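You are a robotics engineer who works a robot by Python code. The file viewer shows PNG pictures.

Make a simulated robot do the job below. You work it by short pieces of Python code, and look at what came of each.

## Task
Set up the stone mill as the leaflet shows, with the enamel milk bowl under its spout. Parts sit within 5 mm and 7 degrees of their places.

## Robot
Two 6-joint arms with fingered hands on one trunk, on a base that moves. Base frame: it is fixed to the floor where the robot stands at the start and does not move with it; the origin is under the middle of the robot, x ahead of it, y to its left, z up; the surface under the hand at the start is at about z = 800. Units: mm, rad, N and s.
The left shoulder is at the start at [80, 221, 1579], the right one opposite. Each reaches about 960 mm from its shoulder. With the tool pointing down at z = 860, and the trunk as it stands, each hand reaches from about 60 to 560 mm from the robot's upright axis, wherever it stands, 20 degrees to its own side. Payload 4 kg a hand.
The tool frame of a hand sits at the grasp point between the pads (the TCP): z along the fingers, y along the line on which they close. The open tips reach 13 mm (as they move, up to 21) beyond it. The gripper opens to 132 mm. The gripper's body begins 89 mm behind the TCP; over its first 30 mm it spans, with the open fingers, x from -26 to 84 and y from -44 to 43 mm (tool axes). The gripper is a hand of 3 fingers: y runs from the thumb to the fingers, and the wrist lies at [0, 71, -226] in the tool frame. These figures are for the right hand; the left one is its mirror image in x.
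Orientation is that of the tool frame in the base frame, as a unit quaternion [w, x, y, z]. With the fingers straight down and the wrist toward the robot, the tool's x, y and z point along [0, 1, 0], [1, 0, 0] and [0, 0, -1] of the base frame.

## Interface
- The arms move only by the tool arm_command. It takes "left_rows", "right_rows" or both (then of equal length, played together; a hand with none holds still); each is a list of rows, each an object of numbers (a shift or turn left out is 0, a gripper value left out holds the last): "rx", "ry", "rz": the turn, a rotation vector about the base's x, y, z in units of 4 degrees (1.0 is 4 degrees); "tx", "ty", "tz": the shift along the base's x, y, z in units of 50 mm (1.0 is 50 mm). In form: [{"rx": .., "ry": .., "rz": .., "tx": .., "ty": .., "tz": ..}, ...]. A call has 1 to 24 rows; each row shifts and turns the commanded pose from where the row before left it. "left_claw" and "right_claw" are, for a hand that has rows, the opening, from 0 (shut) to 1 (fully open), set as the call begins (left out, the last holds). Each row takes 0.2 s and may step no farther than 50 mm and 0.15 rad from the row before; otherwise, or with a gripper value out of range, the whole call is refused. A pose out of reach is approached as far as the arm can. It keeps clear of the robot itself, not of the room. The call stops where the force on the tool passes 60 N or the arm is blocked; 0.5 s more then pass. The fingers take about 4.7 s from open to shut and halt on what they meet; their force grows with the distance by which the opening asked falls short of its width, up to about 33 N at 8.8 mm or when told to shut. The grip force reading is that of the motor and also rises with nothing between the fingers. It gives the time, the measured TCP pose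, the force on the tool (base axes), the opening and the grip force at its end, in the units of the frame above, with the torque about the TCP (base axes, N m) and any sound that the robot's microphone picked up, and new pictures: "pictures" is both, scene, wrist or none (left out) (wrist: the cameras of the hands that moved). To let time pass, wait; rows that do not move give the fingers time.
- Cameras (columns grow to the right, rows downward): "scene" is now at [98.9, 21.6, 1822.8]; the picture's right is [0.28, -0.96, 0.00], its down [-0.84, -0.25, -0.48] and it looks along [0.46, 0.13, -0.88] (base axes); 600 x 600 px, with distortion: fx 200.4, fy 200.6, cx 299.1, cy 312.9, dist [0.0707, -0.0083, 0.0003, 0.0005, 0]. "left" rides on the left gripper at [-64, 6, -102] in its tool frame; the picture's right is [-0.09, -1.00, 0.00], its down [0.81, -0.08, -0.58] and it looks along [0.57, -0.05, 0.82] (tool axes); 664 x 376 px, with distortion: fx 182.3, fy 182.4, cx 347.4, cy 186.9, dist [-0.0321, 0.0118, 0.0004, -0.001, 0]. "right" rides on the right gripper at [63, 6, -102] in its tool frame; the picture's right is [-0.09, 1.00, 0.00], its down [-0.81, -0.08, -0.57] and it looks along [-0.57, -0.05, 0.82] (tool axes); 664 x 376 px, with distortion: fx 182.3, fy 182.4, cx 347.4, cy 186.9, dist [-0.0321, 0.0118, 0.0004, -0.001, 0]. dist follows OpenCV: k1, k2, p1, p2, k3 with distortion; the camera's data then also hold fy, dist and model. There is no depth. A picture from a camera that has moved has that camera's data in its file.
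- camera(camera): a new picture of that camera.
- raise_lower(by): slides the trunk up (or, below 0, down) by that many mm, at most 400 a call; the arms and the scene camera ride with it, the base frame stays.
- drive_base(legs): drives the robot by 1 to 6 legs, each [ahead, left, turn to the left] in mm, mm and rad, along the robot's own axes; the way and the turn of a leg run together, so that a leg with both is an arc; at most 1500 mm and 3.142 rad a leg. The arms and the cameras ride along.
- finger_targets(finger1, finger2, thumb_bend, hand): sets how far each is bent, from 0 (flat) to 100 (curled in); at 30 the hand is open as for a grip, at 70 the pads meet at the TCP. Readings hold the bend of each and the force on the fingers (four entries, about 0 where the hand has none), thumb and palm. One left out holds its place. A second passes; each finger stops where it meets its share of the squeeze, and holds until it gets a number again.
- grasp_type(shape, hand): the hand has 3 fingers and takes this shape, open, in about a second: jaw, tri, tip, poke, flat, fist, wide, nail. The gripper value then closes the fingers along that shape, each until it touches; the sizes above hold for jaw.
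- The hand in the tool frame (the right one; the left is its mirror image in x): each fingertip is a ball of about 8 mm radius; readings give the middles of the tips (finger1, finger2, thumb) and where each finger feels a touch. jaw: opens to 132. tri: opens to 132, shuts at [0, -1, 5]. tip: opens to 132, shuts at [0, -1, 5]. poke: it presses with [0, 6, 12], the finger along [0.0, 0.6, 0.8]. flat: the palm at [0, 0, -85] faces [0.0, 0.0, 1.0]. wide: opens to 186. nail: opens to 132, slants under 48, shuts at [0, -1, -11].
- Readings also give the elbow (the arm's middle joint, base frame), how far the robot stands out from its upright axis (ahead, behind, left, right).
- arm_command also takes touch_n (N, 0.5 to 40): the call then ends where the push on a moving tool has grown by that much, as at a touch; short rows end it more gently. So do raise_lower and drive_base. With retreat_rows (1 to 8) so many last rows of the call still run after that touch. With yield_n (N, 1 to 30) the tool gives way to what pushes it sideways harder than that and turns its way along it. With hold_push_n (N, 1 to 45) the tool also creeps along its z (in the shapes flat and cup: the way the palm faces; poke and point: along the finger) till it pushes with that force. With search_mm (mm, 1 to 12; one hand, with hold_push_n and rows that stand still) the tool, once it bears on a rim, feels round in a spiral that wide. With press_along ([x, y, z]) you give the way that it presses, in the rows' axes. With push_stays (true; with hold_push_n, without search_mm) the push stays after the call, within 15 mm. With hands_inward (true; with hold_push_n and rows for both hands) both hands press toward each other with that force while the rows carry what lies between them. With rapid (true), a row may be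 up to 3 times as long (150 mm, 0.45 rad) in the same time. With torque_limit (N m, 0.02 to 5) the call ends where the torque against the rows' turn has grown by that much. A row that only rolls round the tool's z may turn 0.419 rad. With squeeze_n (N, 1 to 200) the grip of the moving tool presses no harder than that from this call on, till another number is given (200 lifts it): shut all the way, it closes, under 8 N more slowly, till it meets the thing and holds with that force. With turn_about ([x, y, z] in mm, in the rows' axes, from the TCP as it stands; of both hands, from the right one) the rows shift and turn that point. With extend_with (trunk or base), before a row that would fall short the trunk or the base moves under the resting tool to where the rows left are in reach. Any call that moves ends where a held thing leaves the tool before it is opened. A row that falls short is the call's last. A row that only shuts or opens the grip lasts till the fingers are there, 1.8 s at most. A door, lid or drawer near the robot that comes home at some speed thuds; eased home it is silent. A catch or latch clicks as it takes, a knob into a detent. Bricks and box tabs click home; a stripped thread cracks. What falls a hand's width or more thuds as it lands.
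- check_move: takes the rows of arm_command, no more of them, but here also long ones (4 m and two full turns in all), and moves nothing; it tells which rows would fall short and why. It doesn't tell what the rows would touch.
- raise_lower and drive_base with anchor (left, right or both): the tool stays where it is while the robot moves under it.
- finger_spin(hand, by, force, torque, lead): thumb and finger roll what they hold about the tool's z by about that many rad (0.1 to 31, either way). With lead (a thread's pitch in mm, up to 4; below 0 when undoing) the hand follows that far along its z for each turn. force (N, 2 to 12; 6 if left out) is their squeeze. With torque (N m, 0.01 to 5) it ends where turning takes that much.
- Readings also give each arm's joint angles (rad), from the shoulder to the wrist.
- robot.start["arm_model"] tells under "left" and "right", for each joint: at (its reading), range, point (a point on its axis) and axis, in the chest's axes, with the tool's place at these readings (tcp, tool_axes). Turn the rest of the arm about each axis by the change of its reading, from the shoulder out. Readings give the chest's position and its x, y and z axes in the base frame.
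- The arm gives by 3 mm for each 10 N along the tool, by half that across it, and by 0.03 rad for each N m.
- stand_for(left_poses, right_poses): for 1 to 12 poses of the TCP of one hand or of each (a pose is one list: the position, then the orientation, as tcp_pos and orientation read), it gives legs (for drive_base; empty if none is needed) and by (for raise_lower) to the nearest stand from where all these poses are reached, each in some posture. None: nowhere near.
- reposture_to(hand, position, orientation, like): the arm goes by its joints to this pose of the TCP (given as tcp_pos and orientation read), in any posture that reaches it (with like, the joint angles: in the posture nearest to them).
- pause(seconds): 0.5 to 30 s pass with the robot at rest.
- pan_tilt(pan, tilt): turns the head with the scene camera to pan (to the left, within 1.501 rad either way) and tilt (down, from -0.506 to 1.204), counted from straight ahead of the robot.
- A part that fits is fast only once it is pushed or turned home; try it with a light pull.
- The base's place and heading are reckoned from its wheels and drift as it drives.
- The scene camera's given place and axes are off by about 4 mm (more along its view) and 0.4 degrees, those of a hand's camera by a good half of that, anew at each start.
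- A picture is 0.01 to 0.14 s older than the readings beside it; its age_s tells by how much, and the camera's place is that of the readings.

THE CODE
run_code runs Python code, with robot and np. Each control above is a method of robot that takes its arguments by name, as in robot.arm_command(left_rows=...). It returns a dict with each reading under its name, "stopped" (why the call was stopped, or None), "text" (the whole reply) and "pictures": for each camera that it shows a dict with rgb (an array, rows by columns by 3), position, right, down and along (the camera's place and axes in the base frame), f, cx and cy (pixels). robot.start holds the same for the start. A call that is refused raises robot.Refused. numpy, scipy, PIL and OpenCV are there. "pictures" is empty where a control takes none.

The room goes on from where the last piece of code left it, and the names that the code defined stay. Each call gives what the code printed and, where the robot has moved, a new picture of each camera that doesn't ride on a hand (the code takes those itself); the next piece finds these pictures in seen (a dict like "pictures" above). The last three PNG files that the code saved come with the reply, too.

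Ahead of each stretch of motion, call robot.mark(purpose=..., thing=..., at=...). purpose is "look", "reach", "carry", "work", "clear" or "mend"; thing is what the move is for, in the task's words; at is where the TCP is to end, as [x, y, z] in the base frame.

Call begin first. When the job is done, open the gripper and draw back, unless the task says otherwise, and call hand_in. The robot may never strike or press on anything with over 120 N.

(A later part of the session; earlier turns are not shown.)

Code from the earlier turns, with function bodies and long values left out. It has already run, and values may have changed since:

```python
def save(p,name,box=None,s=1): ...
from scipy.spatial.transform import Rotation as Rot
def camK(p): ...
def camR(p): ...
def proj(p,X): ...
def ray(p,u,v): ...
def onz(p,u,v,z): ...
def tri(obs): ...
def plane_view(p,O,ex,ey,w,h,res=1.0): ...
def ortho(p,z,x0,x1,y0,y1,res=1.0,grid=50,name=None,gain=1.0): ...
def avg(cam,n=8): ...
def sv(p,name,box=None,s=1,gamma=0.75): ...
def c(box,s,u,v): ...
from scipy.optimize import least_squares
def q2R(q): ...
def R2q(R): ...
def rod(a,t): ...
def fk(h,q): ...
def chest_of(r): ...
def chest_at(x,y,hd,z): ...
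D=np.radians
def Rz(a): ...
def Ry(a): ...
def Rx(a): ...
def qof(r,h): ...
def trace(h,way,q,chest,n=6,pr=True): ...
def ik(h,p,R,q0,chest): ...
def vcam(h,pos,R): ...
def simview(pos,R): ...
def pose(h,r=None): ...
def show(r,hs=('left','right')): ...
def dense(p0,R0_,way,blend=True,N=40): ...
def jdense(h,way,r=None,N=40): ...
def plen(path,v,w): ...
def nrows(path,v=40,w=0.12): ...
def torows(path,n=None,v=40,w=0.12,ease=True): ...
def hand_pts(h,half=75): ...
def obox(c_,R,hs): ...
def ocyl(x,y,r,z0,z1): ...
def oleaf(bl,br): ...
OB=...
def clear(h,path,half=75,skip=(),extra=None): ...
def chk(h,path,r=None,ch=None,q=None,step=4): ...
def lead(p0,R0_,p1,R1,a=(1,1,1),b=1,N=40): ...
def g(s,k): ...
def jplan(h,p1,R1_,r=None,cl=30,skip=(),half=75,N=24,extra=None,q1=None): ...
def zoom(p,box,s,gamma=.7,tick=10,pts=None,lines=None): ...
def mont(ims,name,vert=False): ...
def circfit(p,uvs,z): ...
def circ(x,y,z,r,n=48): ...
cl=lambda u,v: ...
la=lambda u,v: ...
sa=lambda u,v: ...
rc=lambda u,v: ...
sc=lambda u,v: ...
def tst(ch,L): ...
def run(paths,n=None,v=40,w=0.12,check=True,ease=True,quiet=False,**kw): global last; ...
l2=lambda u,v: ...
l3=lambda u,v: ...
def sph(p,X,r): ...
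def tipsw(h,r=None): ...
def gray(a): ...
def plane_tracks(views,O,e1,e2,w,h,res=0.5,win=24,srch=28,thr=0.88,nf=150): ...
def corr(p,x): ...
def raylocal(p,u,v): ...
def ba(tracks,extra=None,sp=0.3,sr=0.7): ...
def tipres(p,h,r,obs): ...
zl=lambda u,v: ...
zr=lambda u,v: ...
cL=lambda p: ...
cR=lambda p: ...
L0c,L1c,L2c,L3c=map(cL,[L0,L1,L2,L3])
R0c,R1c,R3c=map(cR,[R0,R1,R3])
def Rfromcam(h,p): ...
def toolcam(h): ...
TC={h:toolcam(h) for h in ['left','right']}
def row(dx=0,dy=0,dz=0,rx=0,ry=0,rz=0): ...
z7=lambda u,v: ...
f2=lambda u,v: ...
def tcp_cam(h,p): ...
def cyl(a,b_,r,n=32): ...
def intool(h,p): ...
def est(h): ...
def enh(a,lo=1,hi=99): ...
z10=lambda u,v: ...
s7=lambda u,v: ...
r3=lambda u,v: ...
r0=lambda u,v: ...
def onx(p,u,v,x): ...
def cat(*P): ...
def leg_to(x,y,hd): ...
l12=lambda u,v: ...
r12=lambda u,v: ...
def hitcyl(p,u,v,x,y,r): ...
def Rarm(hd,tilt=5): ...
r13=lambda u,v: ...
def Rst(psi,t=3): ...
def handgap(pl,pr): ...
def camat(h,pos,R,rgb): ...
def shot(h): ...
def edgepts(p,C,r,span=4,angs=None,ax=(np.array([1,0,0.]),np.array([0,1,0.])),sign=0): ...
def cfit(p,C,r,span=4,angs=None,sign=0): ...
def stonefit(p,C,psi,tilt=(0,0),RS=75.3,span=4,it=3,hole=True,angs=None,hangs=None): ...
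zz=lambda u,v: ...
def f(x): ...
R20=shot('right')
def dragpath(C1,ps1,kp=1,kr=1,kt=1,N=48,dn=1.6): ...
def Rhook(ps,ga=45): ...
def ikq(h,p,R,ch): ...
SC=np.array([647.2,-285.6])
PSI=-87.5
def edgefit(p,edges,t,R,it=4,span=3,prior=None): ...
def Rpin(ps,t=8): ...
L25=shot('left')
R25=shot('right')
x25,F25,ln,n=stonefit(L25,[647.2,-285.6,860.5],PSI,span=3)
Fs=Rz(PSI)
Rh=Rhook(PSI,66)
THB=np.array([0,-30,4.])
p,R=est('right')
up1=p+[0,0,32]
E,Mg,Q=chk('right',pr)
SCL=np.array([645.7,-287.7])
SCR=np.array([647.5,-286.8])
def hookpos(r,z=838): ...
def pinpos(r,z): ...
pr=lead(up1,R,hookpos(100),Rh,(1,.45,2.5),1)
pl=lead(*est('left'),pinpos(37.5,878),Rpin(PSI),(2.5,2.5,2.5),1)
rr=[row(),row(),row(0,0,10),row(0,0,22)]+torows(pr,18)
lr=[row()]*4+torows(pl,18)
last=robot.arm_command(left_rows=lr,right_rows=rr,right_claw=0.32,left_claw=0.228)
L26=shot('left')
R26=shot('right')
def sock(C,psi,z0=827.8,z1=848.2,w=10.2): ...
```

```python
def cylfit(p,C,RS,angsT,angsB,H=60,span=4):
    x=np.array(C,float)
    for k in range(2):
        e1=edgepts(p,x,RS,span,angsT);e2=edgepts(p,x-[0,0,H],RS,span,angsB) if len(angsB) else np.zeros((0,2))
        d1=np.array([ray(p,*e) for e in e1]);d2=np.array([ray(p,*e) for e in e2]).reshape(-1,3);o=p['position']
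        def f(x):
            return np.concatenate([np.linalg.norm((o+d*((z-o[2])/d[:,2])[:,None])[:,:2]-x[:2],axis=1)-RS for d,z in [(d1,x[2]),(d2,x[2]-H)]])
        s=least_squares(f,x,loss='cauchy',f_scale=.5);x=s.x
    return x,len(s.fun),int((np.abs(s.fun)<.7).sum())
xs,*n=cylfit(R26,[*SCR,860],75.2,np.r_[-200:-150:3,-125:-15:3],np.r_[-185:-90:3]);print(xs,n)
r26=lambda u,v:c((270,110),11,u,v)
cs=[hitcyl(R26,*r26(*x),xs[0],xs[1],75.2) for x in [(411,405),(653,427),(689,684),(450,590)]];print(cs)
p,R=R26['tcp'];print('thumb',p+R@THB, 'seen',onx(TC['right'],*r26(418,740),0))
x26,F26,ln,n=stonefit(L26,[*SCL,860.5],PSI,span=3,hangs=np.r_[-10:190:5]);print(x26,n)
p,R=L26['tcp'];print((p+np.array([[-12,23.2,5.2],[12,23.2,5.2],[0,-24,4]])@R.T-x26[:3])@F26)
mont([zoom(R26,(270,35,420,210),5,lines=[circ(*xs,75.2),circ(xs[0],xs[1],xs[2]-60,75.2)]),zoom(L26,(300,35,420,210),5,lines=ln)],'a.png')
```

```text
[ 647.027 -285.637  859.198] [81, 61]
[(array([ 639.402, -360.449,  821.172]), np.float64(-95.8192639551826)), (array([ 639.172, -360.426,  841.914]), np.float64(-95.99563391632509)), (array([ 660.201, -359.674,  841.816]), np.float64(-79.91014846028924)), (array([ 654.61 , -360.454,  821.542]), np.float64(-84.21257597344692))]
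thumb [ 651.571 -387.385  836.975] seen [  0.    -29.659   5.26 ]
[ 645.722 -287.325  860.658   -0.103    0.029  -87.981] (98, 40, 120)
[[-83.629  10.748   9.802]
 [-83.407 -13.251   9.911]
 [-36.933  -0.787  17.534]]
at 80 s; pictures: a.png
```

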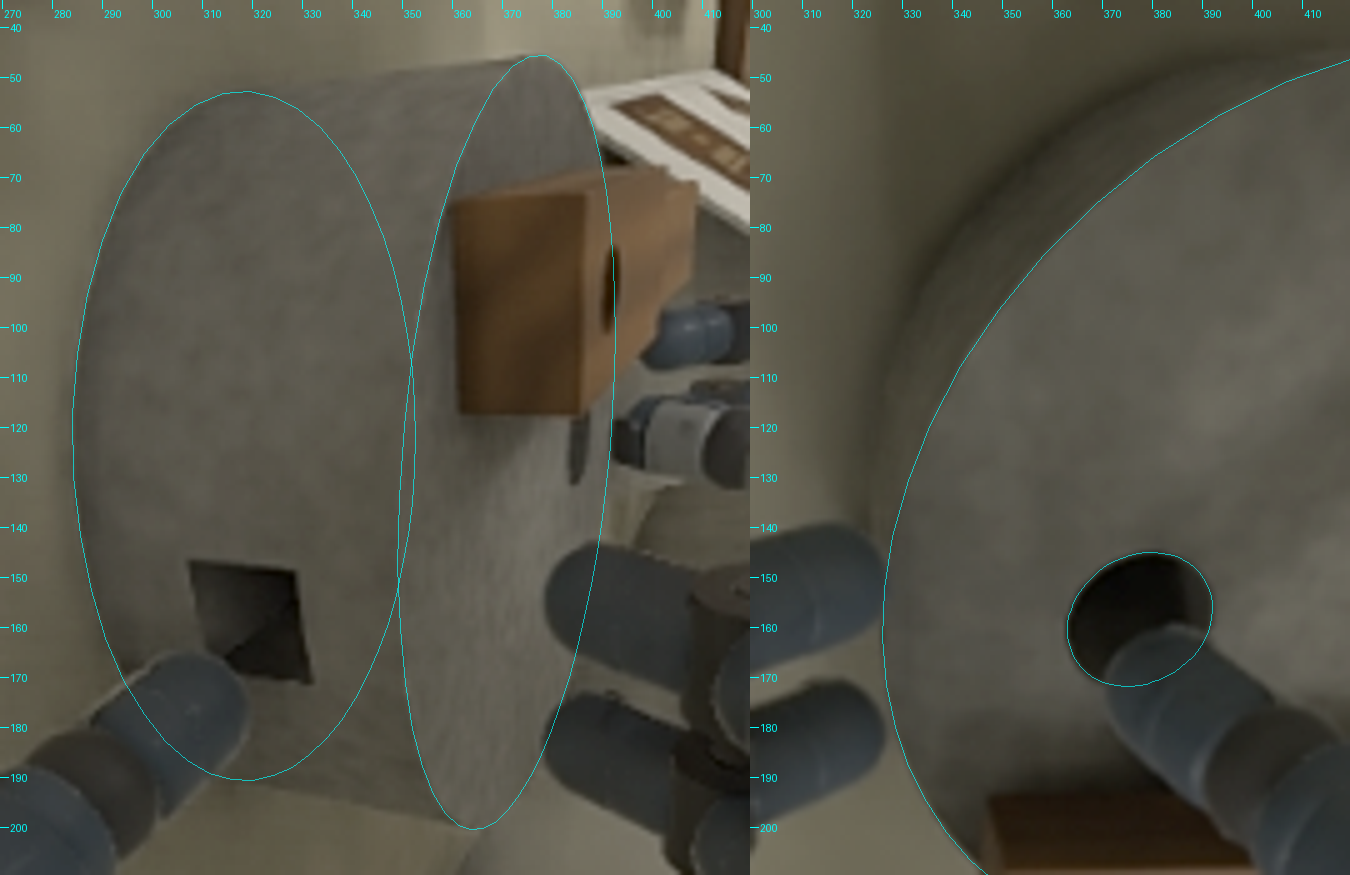

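```python
rr=[row(-.4,3,-3),row(-.5,4,-2.3)]+[row(-.18,4.95,0)]*7
lr=[row(.5,.4,-4),row(.4,.4,-4)]+[row(0,0,-4)]*2+[row(0,.1,-3),row(0,.3,-3),row(0,.4,-2.5),row(0,.4,-2.2),row(0,.3,-2)]
last=robot.arm_command(left_rows=lr,right_rows=rr,touch_n=5);show(last)
L27=shot('left');R27=shot('right')
x27,F27,ln,n=stonefit(L27,[*SCL,860.5],PSI,span=3,hole=False);print(x27,n)
p,R=L27['tcp'];print((p+np.array([[-12,23.2,5.2],[12,23.2,5.2],[0,-24,4]])@R.T-x27[:3])@F27)
p,R=R27['tcp'];print('thumb',p+R@THB)
mont([zoom(R27,(250,100,400,260),5),zoom(L27,(290,100,420,260),5,lines=ln[:1])],'a.png')
```

```text
t 82.7 stopped: None | base [113.1, -376.2, -0.011] chest [117.6, -375.2, 1472.6] | sound []
  left [ 643.6 -222.5  850.3] z [ 0.003 -0.14  -0.99 ] y [-0.046  0.989 -0.14 ] F [0.2, -0.3, 0.3] T [-0.01, -0.02, 0.01] w 29.5 gf 0.1 ff [0.0, 0.0, 0.1, 0.0, 0.3, 0.0] tips [[-12.7, 23.6, 5.3], [11.7, 23.0, 5.6], [0.7, -24.4, 4.0]] q [ 0.091  0.169  1.382  0.836 -1.583  1.536]
  right [ 649.2 -335.8  862.6] z [-0.042  0.912 -0.407] y [-0.028  0.406  0.913] F [0.1, -0.4, -0.8] T [-0.01, 0.0, 0.01] w 42.3 gf 0.1 ff [0.0, 0.0, 0.0, 0.1, 0.0, 0.1] tips [[12.3, 28.9, 5.1], [-11.0, 29.2, 5.5], [0.8, -29.8, 3.9]] q [-0.194  0.281  1.094  0.461 -1.326 -1.541]
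  extra {"left joints allow a turn about the tool's z of": [0.873, -1.222], "right joints allow a turn about the tool's z of": [1.047, -1.222], 'stops so far': 1}
[ 645.216 -286.864  860.788   -0.161   -0.144  -87.5  ] (93, 0, 78)
[[-86.217  12.369 -19.137]
 [-86.205 -11.631 -19.011]
 [-39.613   0.433 -11.462]]
thumb [ 649.568 -344.836  832.86 ]
at 83 s; pictures: scene, a.png
```

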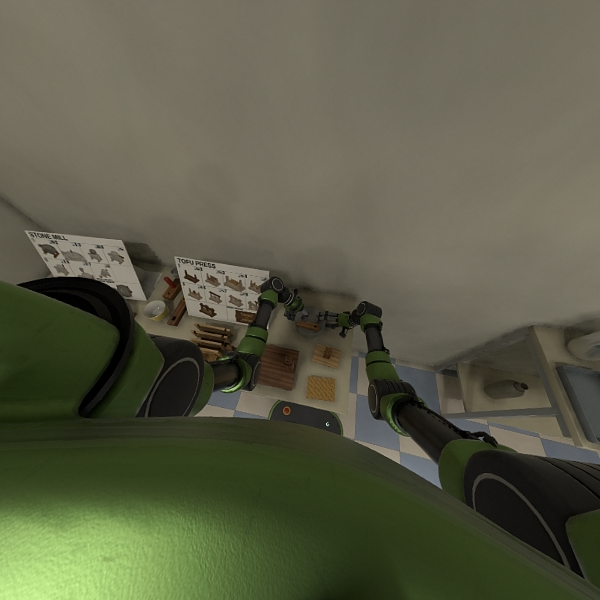

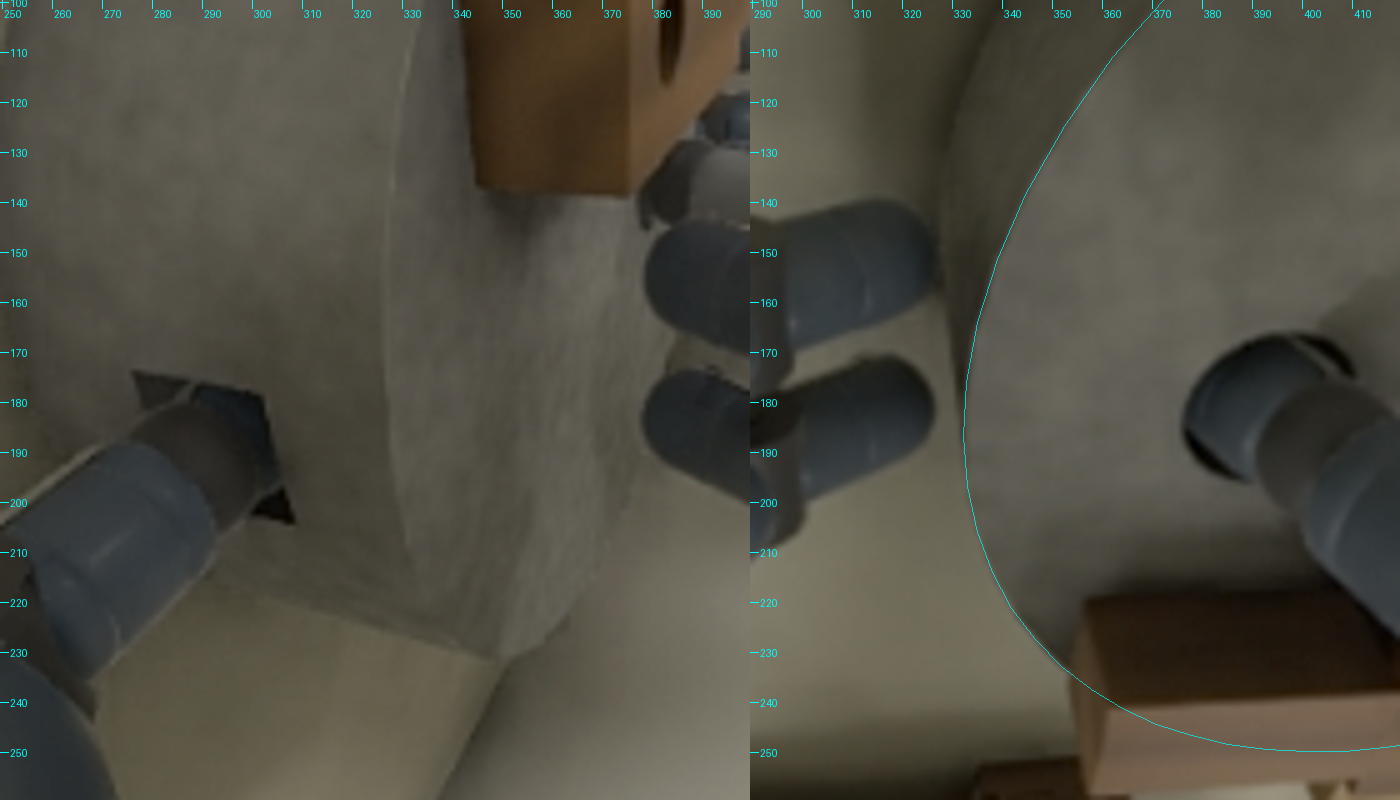

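```python
last=robot.arm_command(left_rows=[row(-.2,-1.7,-.5)]+[row()]*4,right_rows=[row(0,0,.6)]*4+[row()],left_claw=0,squeeze_n=200);show(last)
L28=shot('left');x28,F28,ln,n=stonefit(L28,[*SCL,860.5],PSI,span=3,hole=False);print(x28,n)
p,R=L28['tcp'];print((p+np.array(last['left_fingertips'])@R.T-x28[:3])@F28)
if last['left_gripper_force']>28:
    robot.mark(purpose='carry',thing='upper millstone',at=[369,724,987])
    dz=[2,3,4,4,4,3]
    last=robot.arm_command(left_rows=[row(0,0,d) for d in dz],right_rows=[row(0,0,d+e) for d,e in zip(dz,[1.5,1,0,0,0,0])]);show(last)
    L29=shot('left');R29=shot('right');x29,F29,ln,n=stonefit(L29,x28[:3]+L29['tcp'][0]-L28['tcp'][0],PSI,span=4,hole=False);print(x29,n)
    p,R=L29['tcp'];print((p+np.array(last['left_fingertips'])@R.T-x29[:3])@F29)
    zoom(L29,(200,0,664,320),2.8,lines=ln[:1],tick=20).save('l.png');sv(R29,'r.png',None,2)
```

```text
t 83.8 stopped: None | base [113.2, -376.2, -0.011] chest [118.1, -375.2, 1474.3] | sound []
  left [ 644.5 -225.   848.5] z [-0.001 -0.136 -0.991] y [-0.044  0.99  -0.136] F [1.9, -0.4, -0.2] T [0.15, -0.01, -0.01] w 23.2 gf 33.2 ff [15.6, 14.9, 0.0, 0.0, 31.9, 0.0] tips [[-12.2, 18.6, 4.5], [11.6, 18.4, 5.9], [0.1, -19.3, 3.1]] q [ 0.084  0.168  1.382  0.833 -1.578  1.538]
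  right [ 649.7 -336.2  863.4] z [-0.036  0.912 -0.408] y [-0.027  0.407  0.913] F [-0.4, -0.3, -0.7] T [0.02, 0.0, 0.0] w 43.2 gf 0.1 ff [0.0, 0.0, 0.0, 0.0, 0.7, 0.2] tips [[12.3, 28.9, 5.1], [-11.0, 29.2, 5.5], [0.8, -29.8, 3.9]] q [-0.194  0.279  1.103  0.461 -1.333 -1.538]
  extra {'left_touch': [[-9.6, 14.1, 5.5], [9.7, 14.3, 4.8], [-0.4, -13.5, 3.5]], 'right_touch': [None, None, [-0.6, -24.4, -3.0]], "left joints allow a turn about the tool's z of": [0.873, -1.222], "right joints allow a turn about the tool's z of": [1.047, -1.222], 'stops so far': 1}
[ 646.234 -287.141  861.502   -0.021    0.077  -87.5  ] (95, 0, 77)
[[-79.788  12.224 -19.725]
 [-79.374 -11.581 -20.999]
 [-42.41   -0.01  -13.177]]
t 85.8 stopped: None | base [113.1, -376.2, -0.011] chest [120.3, -375.0, 1472.0] | sound []
  left [ 644.4 -224.   869.3] z [ 0.001 -0.13  -0.992] y [-0.046  0.99  -0.13 ] F [-0.8, 1.7, -15.9] T [0.23, 0.03, -0.01] w 22.7 gf 32.8 ff [15.6, 15.6, 0.0, 0.1, 30.2, 0.0] tips [[-12.2, 18.6, 4.5], [11.6, 18.4, 5.9], [-0.6, -18.1, 4.5]] q [ 0.082  0.159  1.459  0.831 -1.621  1.588]
  right [ 649.  -335.5  884.6] z [-0.04   0.912 -0.408] y [-0.024  0.407  0.913] F [1.2, -1.0, -10.5] T [0.1, 0.01, 0.03] w 43.2 gf 0.1 ff [0.0, 0.0, 0.1, 0.0, 11.0, 0.0] tips [[12.3, 28.9, 5.1], [-11.0, 29.2, 5.5], [0.2, -30.8, 3.8]] q [-0.194  0.258  1.199  0.454 -1.4   -1.504]
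  extra {'left_touch': [[-10.1, 13.4, 5.4], [10.2, 14.5, 5.1], [0.0, -14.1, 3.4]], 'right_touch': [None, None, [-0.1, -27.2, -5.0]], "left joints allow a turn about the tool's z of": [0.698, -1.222], "right joints allow a turn about the tool's z of": [1.396, -1.222], 'stops so far': 1}
[ 646.734 -286.908  880.424    0.819   -0.     -87.5  ] (94, 0, 79)
[[-79.708  12.48  -19.178]
 [-79.265 -11.326 -20.403]
 [-43.377   0.973 -13.786]]
at 86 s; pictures: scene, l.png, r.png
```

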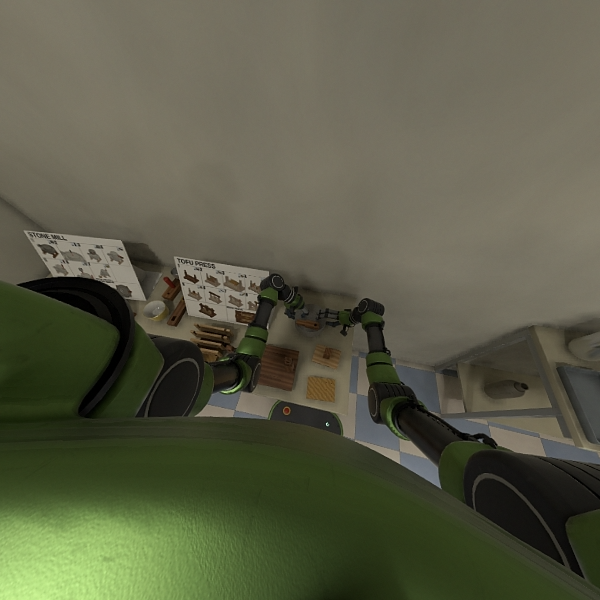

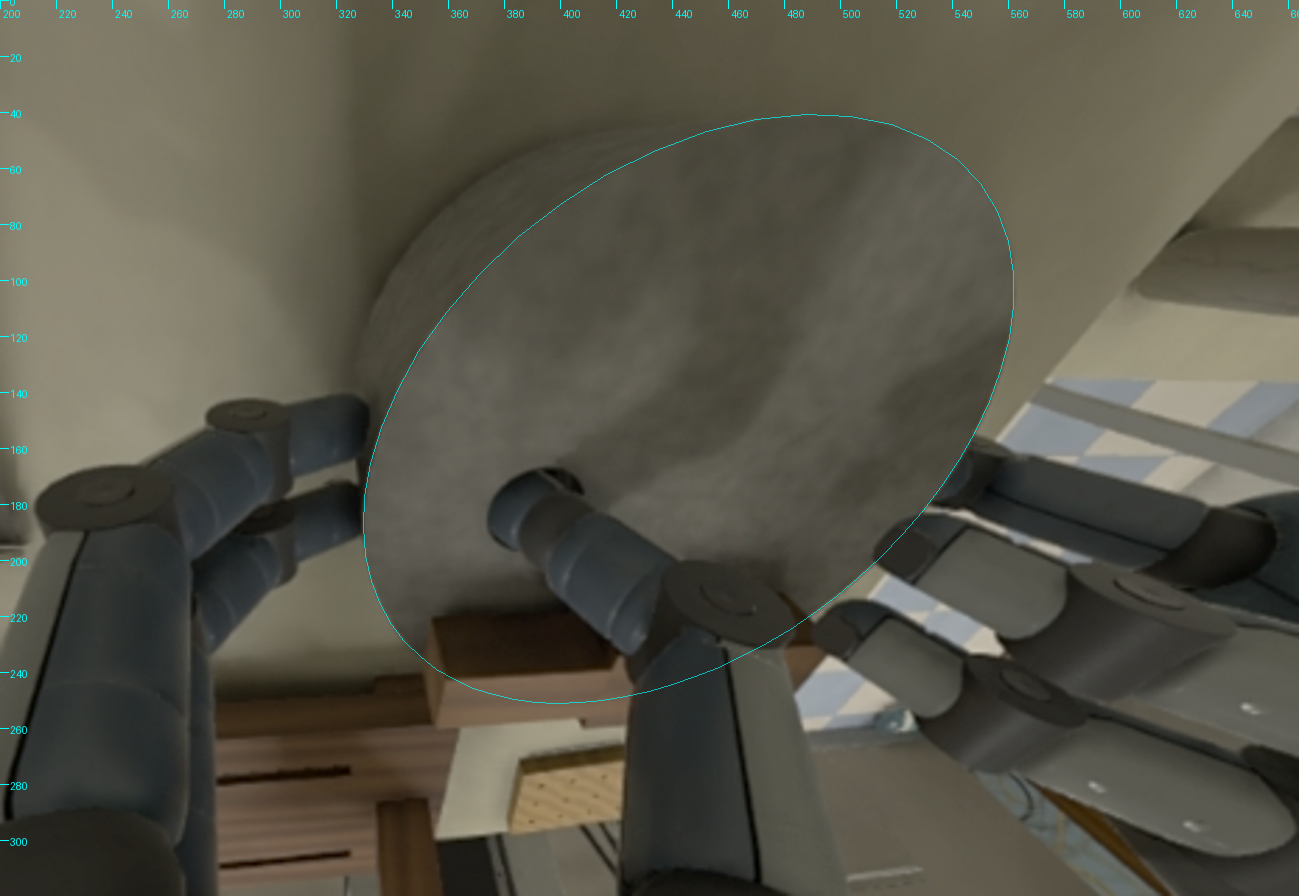

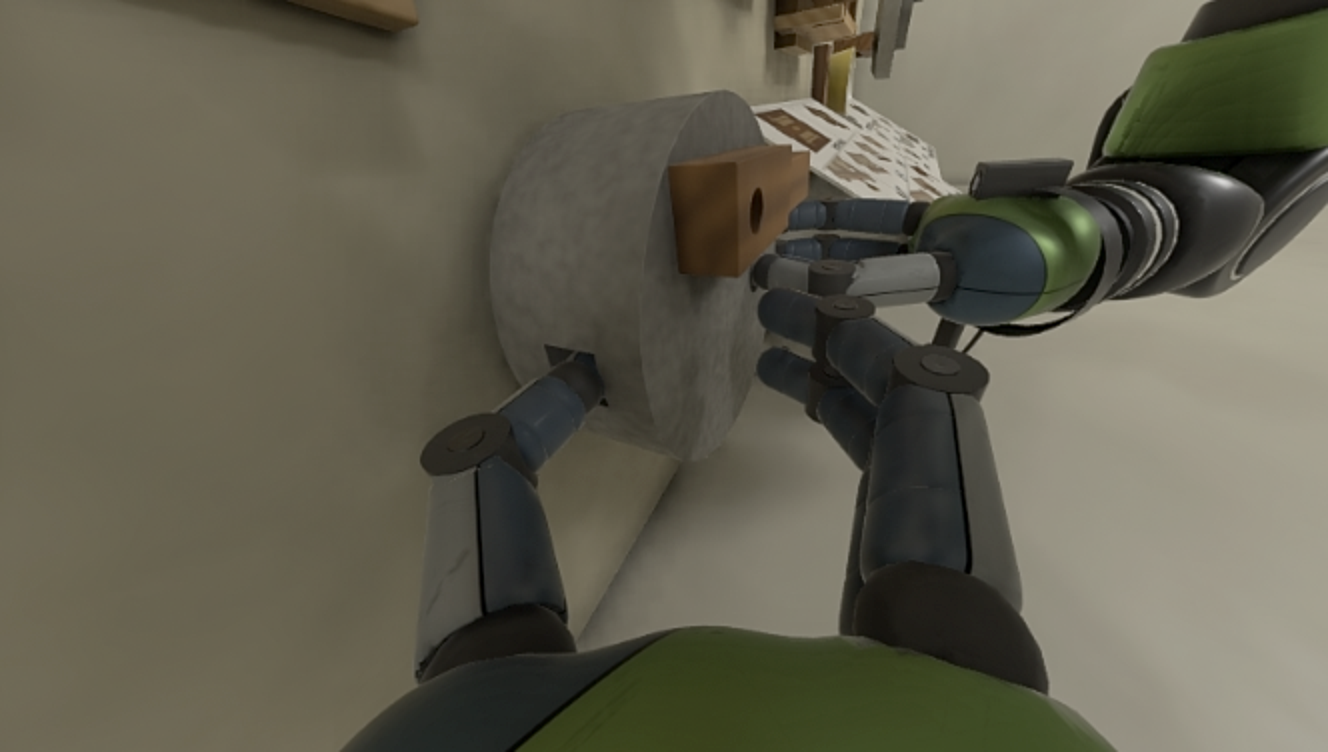

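```python
last=robot.raise_lower(by=110);show(last)
L30=shot('left');x30,F30,ln,n=stonefit(L30,x29[:3]+L30['tcp'][0]-L29['tcp'][0],PSI,span=4,hole=False);print(x30,n)
p,R=L30['tcp'];print((p+np.array(last['left_fingertips'])@R.T-x30[:3])@F30)
for dx,dy in [(-110,0),(-150,0),(-186,0),(-186,-25),(-186,25)]:
    out=[]
    for h in ['left','right']:
        p,R=pose(h);pp=lead(p,R,p+[dx,dy,66],R,(1.8,1.8,.5),1);E,Mg,Q=chk(h,pp);out.append((E.max(),Mg.min(),Q[-1]))
    print(dx,dy,out)
print('post tops',tri([(R20,*c((460,120),6,1025,838)),(R0c,*r0(295,565))]))
```

```text
t 87.6 stopped: None | base [113.1, -376.2, -0.011] chest [121.5, -375.1, 1582.8] | sound []
  left [ 644.5 -224.4  977. ] z [-0.001 -0.136 -0.991] y [-0.044  0.99  -0.136] F [-0.5, -0.2, -14.5] T [0.19, -0.01, 0.0] w 22.7 gf 33.2 ff [15.6, 15.5, 0.1, 0.1, 30.2, 0.0] tips [[-12.2, 18.6, 4.5], [11.6, 18.4, 5.9], [0.1, -18.7, 2.8]] q [ 0.086  0.159  1.454  0.834 -1.62   1.583]
  right [ 650.2 -336.1  993.7] z [-0.04   0.912 -0.408] y [-0.024  0.407  0.913] F [-0.5, -0.3, -11.0] T [0.16, 0.02, 0.05] w 42.2 gf 0.1 ff [0.0, 0.1, 0.0, 0.0, 11.4, 0.0] tips [[12.3, 28.9, 5.1], [-11.0, 29.2, 5.5], [0.7, -29.9, 4.2]] q [-0.194  0.258  1.194  0.454 -1.396 -1.506]
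  extra {'left_touch': [[-10.0, 14.6, 5.2], [10.2, 14.1, 4.8], [-0.2, -13.6, 3.4]], 'right_touch': [None, None, [0.7, -25.4, -3.6]], 'stops so far': 1}
[ 647.507 -286.864  989.201    0.217    0.476  -87.5  ] (98, 0, 70)
[[-79.75   12.524 -19.093]
 [-79.34  -11.273 -20.502]
 [-43.046   0.233 -12.221]]
-110 0 [(np.float64(0.0), np.float64(0.22), array([ 0.114, -0.117,  1.948,  0.86 , -1.79 ,  1.732])), (np.float64(0.0), np.float64(0.4), array([-0.251, -0.047,  1.759,  0.441, -1.608, -1.34 ]))]
-150 0 [(np.float64(0.0), np.float64(0.21), array([ 0.128, -0.224,  2.046,  0.86 , -1.794,  1.717])), (np.float64(0.0), np.float64(0.4), array([-0.28 , -0.15 ,  1.862,  0.438, -1.596, -1.314]))]
-186 0 [(np.float64(0.0), np.float64(0.21), array([ 0.144, -0.323,  2.126,  0.859, -1.794,  1.692])), (np.float64(0.0), np.float64(0.41), array([-0.313, -0.242,  1.944,  0.434, -1.574, -1.289]))]
-186 -25 [(np.float64(0.0), np.float64(0.26), array([ 0.047, -0.328,  2.13 ,  0.848, -1.722,  1.754])), (np.float64(0.0), np.float64(0.39), array([-0.229, -0.259,  1.959,  0.443, -1.607, -1.365]))]
-186 25 [(np.float64(0.0), np.float64(0.14), array([ 0.238, -0.31 ,  2.117,  0.865, -1.865,  1.633])), (np.float64(0.0), np.float64(0.43), array([-0.393, -0.22 ,  1.925,  0.422, -1.544, -1.215]))]
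post tops (array([ 413.476, -233.028,  962.245]), [array([-32. ,  -6.9]), array([-11.9,   9.7])])
at 88 s; pictures: scene
```

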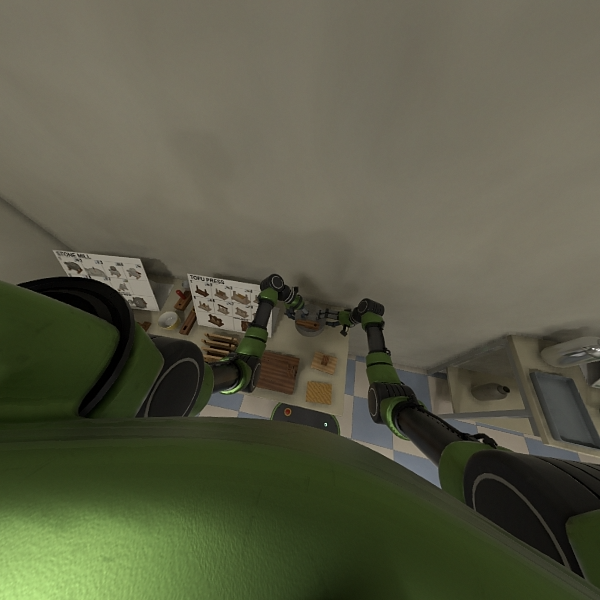

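```python
d=ray(R20,*c((460,120),6,1025,838));print('post2 top',R20['position']+d*(-245-R20['position'][1])/d[1])
def both(dl,a=(1,1,1),n=10,extraR=(0,0,0),**kw):
    I=np.eye(3);z=np.zeros(3)
    return run({'left':lead(z,I,np.array(dl,float),I,a),'right':lead(z,I,np.array(dl,float)+extraR,I,a)},n=n,**kw)
both([-120,-10,71],(1.8,1.8,.5),n=10)
L31=shot('left');x31,F31,ln,n=stonefit(L31,x30[:3]+L31['tcp'][0]-L30['tcp'][0],PSI,span=4,hole=False);print(x31,n)
p,R=L31['tcp'];print((p+np.array(last['left_fingertips'])@R.T-x31[:3])@F31)
R31=shot('right');sv(R31,'r.png',None,2)
```

```text
post2 top [ 401.121 -245.     980.071]
t 90.7 stopped: None | base [113.1, -376.2, -0.011] chest [120.3, -376.3, 1583.4] | sound []
  left [ 523.5 -236.7 1051.9] z [ 0.001 -0.134 -0.991] y [-0.044  0.99  -0.134] F [0.2, 1.4, -15.4] T [0.25, -0.03, 0.03] w 22.7 gf 32.8 ff [15.8, 15.1, 0.0, 0.0, 29.2, 0.0] tips [[-12.2, 18.6, 4.5], [11.6, 18.4, 5.9], [0.1, -18.9, 4.8]] q [ 0.077 -0.152  2.009  0.855 -1.777  1.773]
  right [ 529.3 -346.3 1065.1] z [-0.038  0.912 -0.408] y [-0.025  0.407  0.913] F [0.2, -1.4, -10.9] T [0.15, 0.01, 0.0] w 42.9 gf 0.1 ff [0.0, 0.0, 0.1, 0.0, 11.0, 0.0] tips [[12.3, 28.9, 5.1], [-11.0, 29.2, 5.5], [0.7, -29.9, 4.2]] q [-0.225 -0.089  1.82   0.445 -1.635 -1.356]
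  extra {'left_touch': [[-9.8, 13.3, 5.1], [9.3, 13.9, 4.6], [0.1, -14.0, 3.1]], 'right_touch': [None, None, [0.5, -27.6, -4.7]], "left joints allow a turn about the tool's z of": [0.349, -1.222], "right joints allow a turn about the tool's z of": [0.698, -1.396], 'stops so far': 1}
[ 525.855 -298.472 1063.097    0.885   -0.093  -87.5  ] (95, 0, 71)
[[-79.735  12.274 -19.305]
 [-79.327 -11.535 -20.495]
 [-42.605   0.013 -13.947]]
at 91 s; pictures: scene, r.png
```

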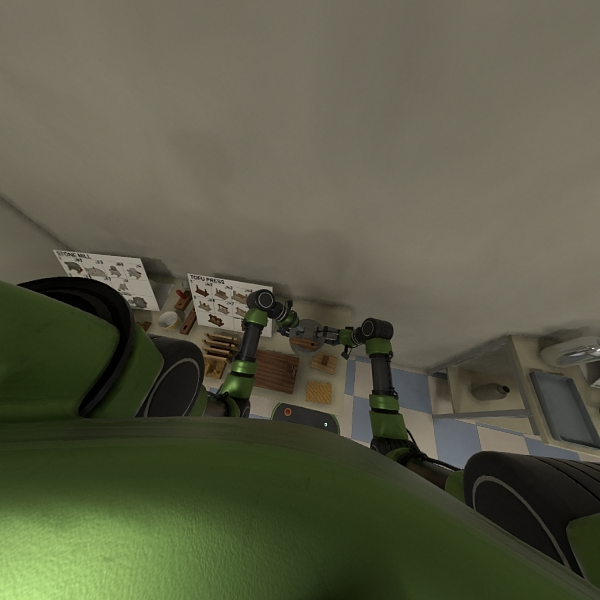

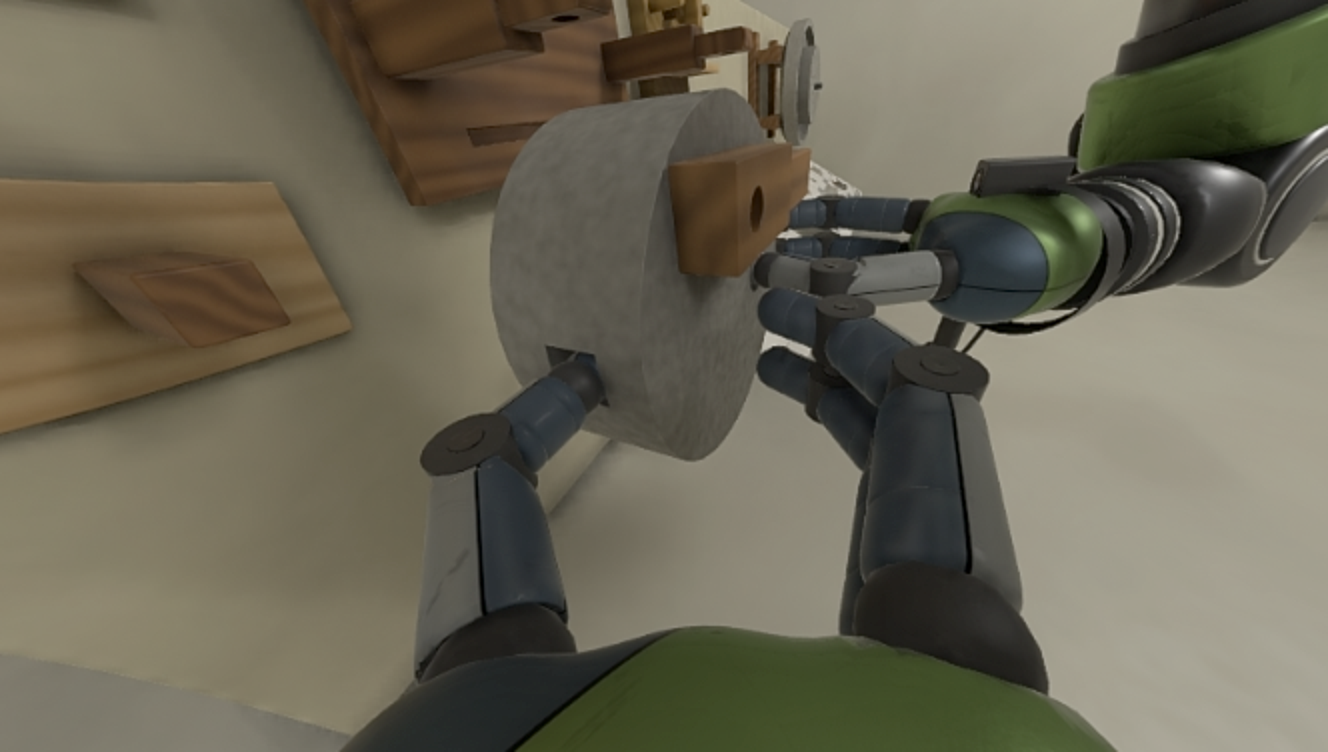

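```python
print([np.round(onz(R20,*f2(*x),0)) for x in [(1205,262),(1240,253),(1198,290),(1328,268)]])
print([np.round(onz(L0c,*f2(*x),0)) for x in [(1025,318),(1038,335),(1135,356)]])
print(onz(L0c,*f2(817,582),800),onz(L0c,*f2(1075,5),800))
print(robot.start['stands out'],last['stands out'],leg_to(20,588,-0.011))
```

```text
[array([-336.,  872.,    0.]), array([-410.,  909.,    0.]), array([-316.,  991.,    0.]), array([-585., 1170.,    0.])]
[array([-706.,  963.,    0.]), array([-792., 1019.,    0.]), array([-1199.,  1067.,     0.])]
[ 188.843 1137.707  800.   ] [235.461 457.114 800.   ]
[703.0, 290.0, 650.0, 312.0] [496.0, 290.0, 304.0, 306.0] [-103.70035361638868, 963.1175871407582, 0.0]
at 91 s; pictures: none, as the robot has not moved
```

```python
last=robot.drive_base(legs=[leg_to(20,588,-0.011)]);show(last)
L32=shot('left');R32=shot('right');S32=avg('scene')
x32,F32,ln,n=stonefit(L32,x31[:3]+L32['tcp'][0]-L31['tcp'][0],PSI,span=4,hole=False);print(x32,n)
p,R=L32['tcp'];print((p+np.array(last['left_fingertips'])@R.T-x32[:3])@F32)
sv(L32,'l.png',None,2);sv(R32,'r.png',None,2);zoom(S32,(230,270,390,400),8).save('a.png')
```

```text
t 95.9 stopped: None | base [26.7, 575.5, -0.02] chest [30.0, 577.2, 1583.5] | sound []
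  left [ 435.4  711.6 1050.9] z [ 0.    -0.136 -0.991] y [-0.034  0.99  -0.136] F [0.0, 3.6, -15.5] T [0.18, 0.01, 0.04] w 22.7 gf 32.8 ff [16.0, 15.3, 0.0, 0.1, 28.1, 0.0] tips [[-12.2, 18.6, 4.5], [11.6, 18.4, 5.9], [0.1, -18.9, 4.8]] q [ 0.075 -0.152  2.009  0.857 -1.775  1.775]
  right [ 441.   600.3 1065.6] z [-0.03   0.911 -0.411] y [-0.021  0.41   0.912] F [0.0, -2.1, -11.7] T [0.07, 0.01, 0.0] w 42.7 gf 0.0 ff [0.1, 0.0, 0.0, 0.0, 11.5, 0.0] tips [[12.3, 28.9, 5.1], [-11.0, 29.2, 5.5], [0.7, -29.9, 4.2]] q [-0.223 -0.087  1.82   0.445 -1.637 -1.356]
  extra {'left_touch': [[-10.2, 14.2, 5.1], [9.3, 14.2, 5.4], [0.0, -14.4, 3.0]], 'right_touch': [None, None, [-0.3, -27.2, -4.8]], 'stops so far': 1}
[ 437.005  648.735 1062.01     0.561   -0.159  -87.5  ] (95, 0, 75)
[[-79.651  12.881 -19.361]
 [-79.47  -10.932 -20.529]
 [-42.621   0.278 -14.106]]
at 96 s; pictures: scene, l.png, r.png, a.png
```

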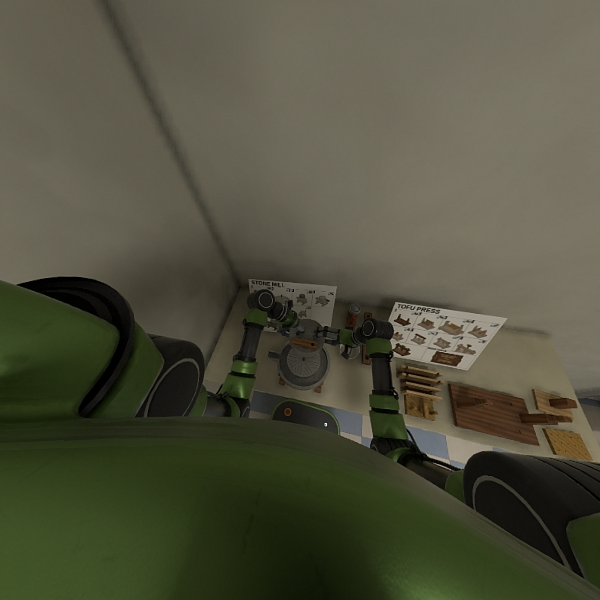

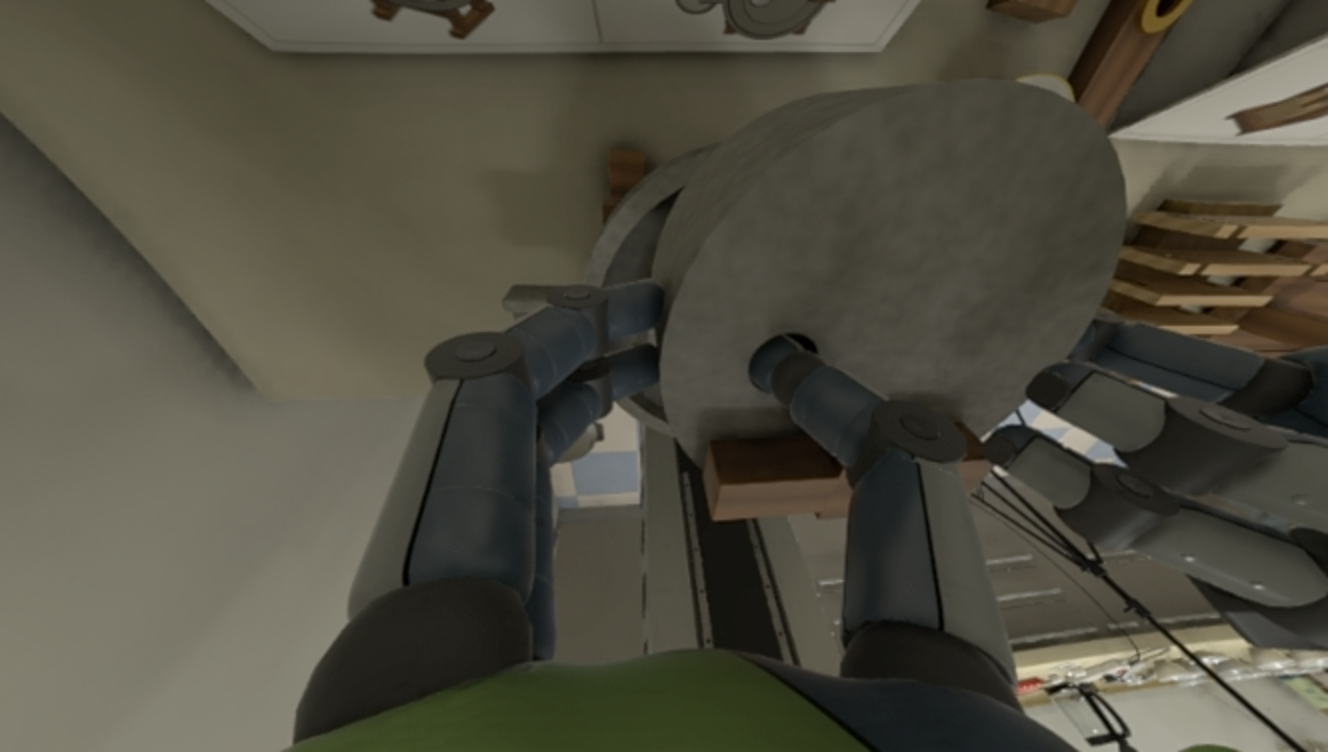

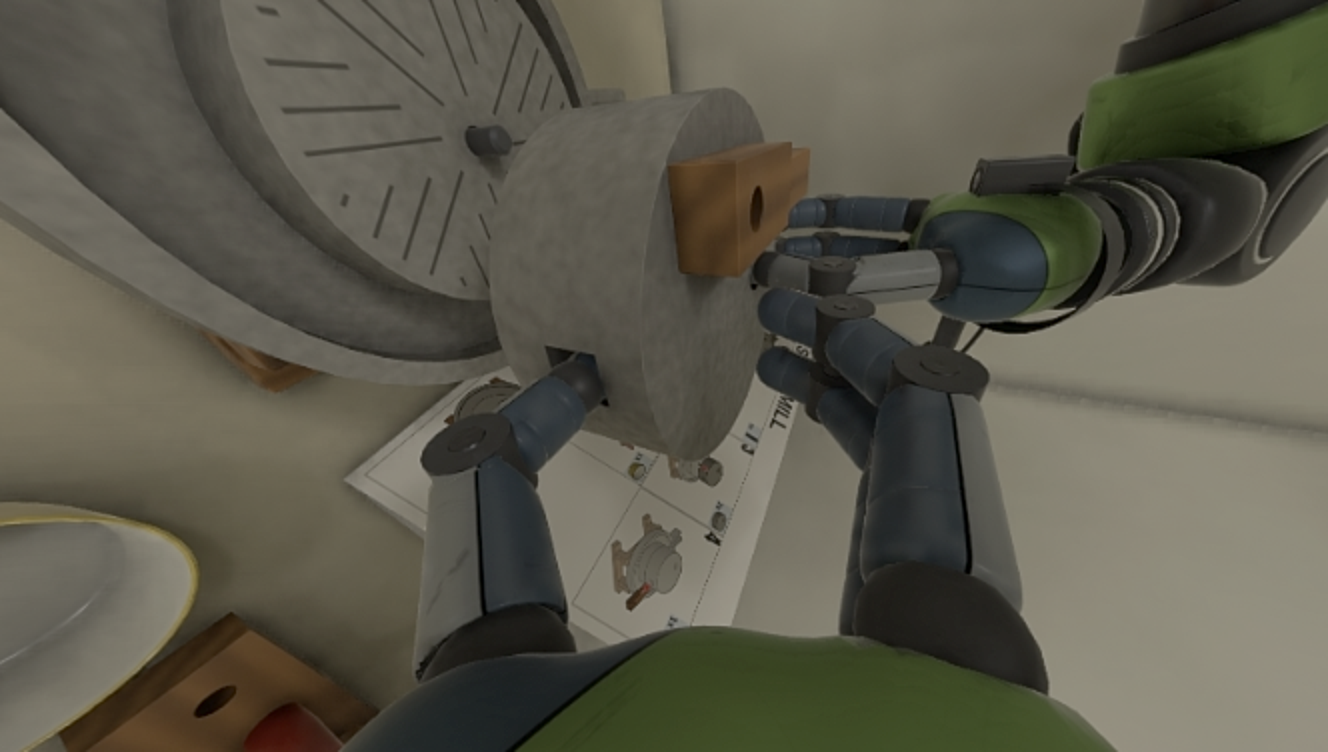

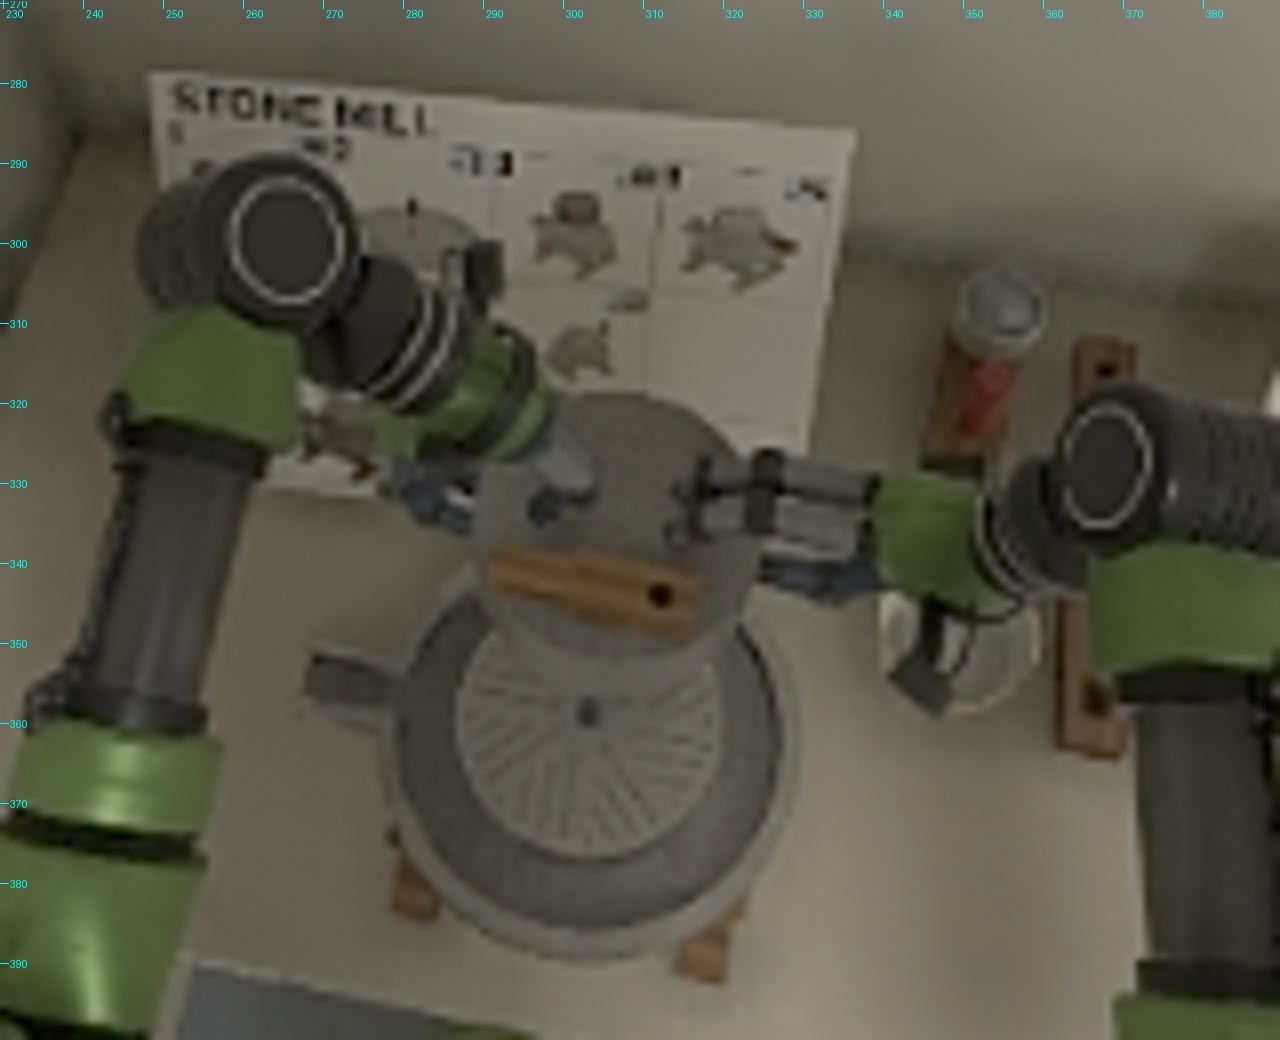

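```python
def cyl5(p,C,RS,angsT,angsB,H=60,span=4,tilt=(0,0),tw=0.3):
    x=np.r_[C,tilt].astype(float);o=p['position']
    fr=lambda x:Rot.from_rotvec(D([x[3],x[4],0])).as_matrix()
    for k in range(3):
        F=fr(x);ax=(F[:,0],F[:,1]);sp=span if k==0 else 2.5
        d1=np.array([ray(p,*e) for e in edgepts(p,x[:3],RS,sp,angsT,ax)]);d2=np.array([ray(p,*e) for e in edgepts(p,x[:3]-H*F[:,2],RS,sp,angsB,ax)]).reshape(-1,3)
        def f(x):
            n=fr(x)[:,2];out=[]
            for d,cc in [(d1,x[:3]),(d2,x[:3]-H*n)]: out.append(np.linalg.norm(o+d*(((cc-o)@n)/(d@n))[:,None]-cc,axis=1)-RS)
            return np.r_[out[0],out[1],(x[3:]-tilt)*tw]
        s=least_squares(f,x,loss='cauchy',f_scale=.4);x=s.x
    F=fr(x);return x,x[:3]-H*F[:,2],cyl(x[:3],x[:3]-H*F[:,2],RS,60),(len(s.fun),int((np.abs(s.fun)<.6).sum()))
aT=np.r_[-205:-150:3,-125:-15:3];aB=np.r_[-185:-95:3]
xr,br,ln,n=cyl5(R32,x32[:3]+[1,1,-1],75.2,aT,aB);print(xr,br,n)
print('pin top',onz(R32,*f2(500,141),954),'base',onz(R32,*f2(476,141),936))
pb=onz(R32,*f2(476,141),936)
bf=cfit(R32,pb,75,5,np.r_[-135:-25:3,110:170:3]);print(bf)
bz=cylfit(R32,[*bf[0][:2],936],75.2,np.r_[-135:-25:3,110:170:3],[]);print(bz)
B=bz[0]
mont([zoom(R32,(100,0,420,240),4,lines=ln+[circ(*B,75.2),circ(*B,6),circ(B[0],B[1],B[2]+18,5)],tick=20)],'a.png')
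ortho(R32,B[2],290,450,570,740,0.2,20,'b.png',1.4)
```

```text
[ 438.323  651.289 1059.727    0.477    0.061] [438.259 651.788 999.73 ] (79, 60)
pin top [371.599 643.034 954.   ] base [370.459 645.168 936.   ]
(array([370.666, 645.759,  74.132]), 38, 38)
(array([370.617, 647.82 , 933.462]), 39, 39)
at 96 s; pictures: a.png, b.png
```

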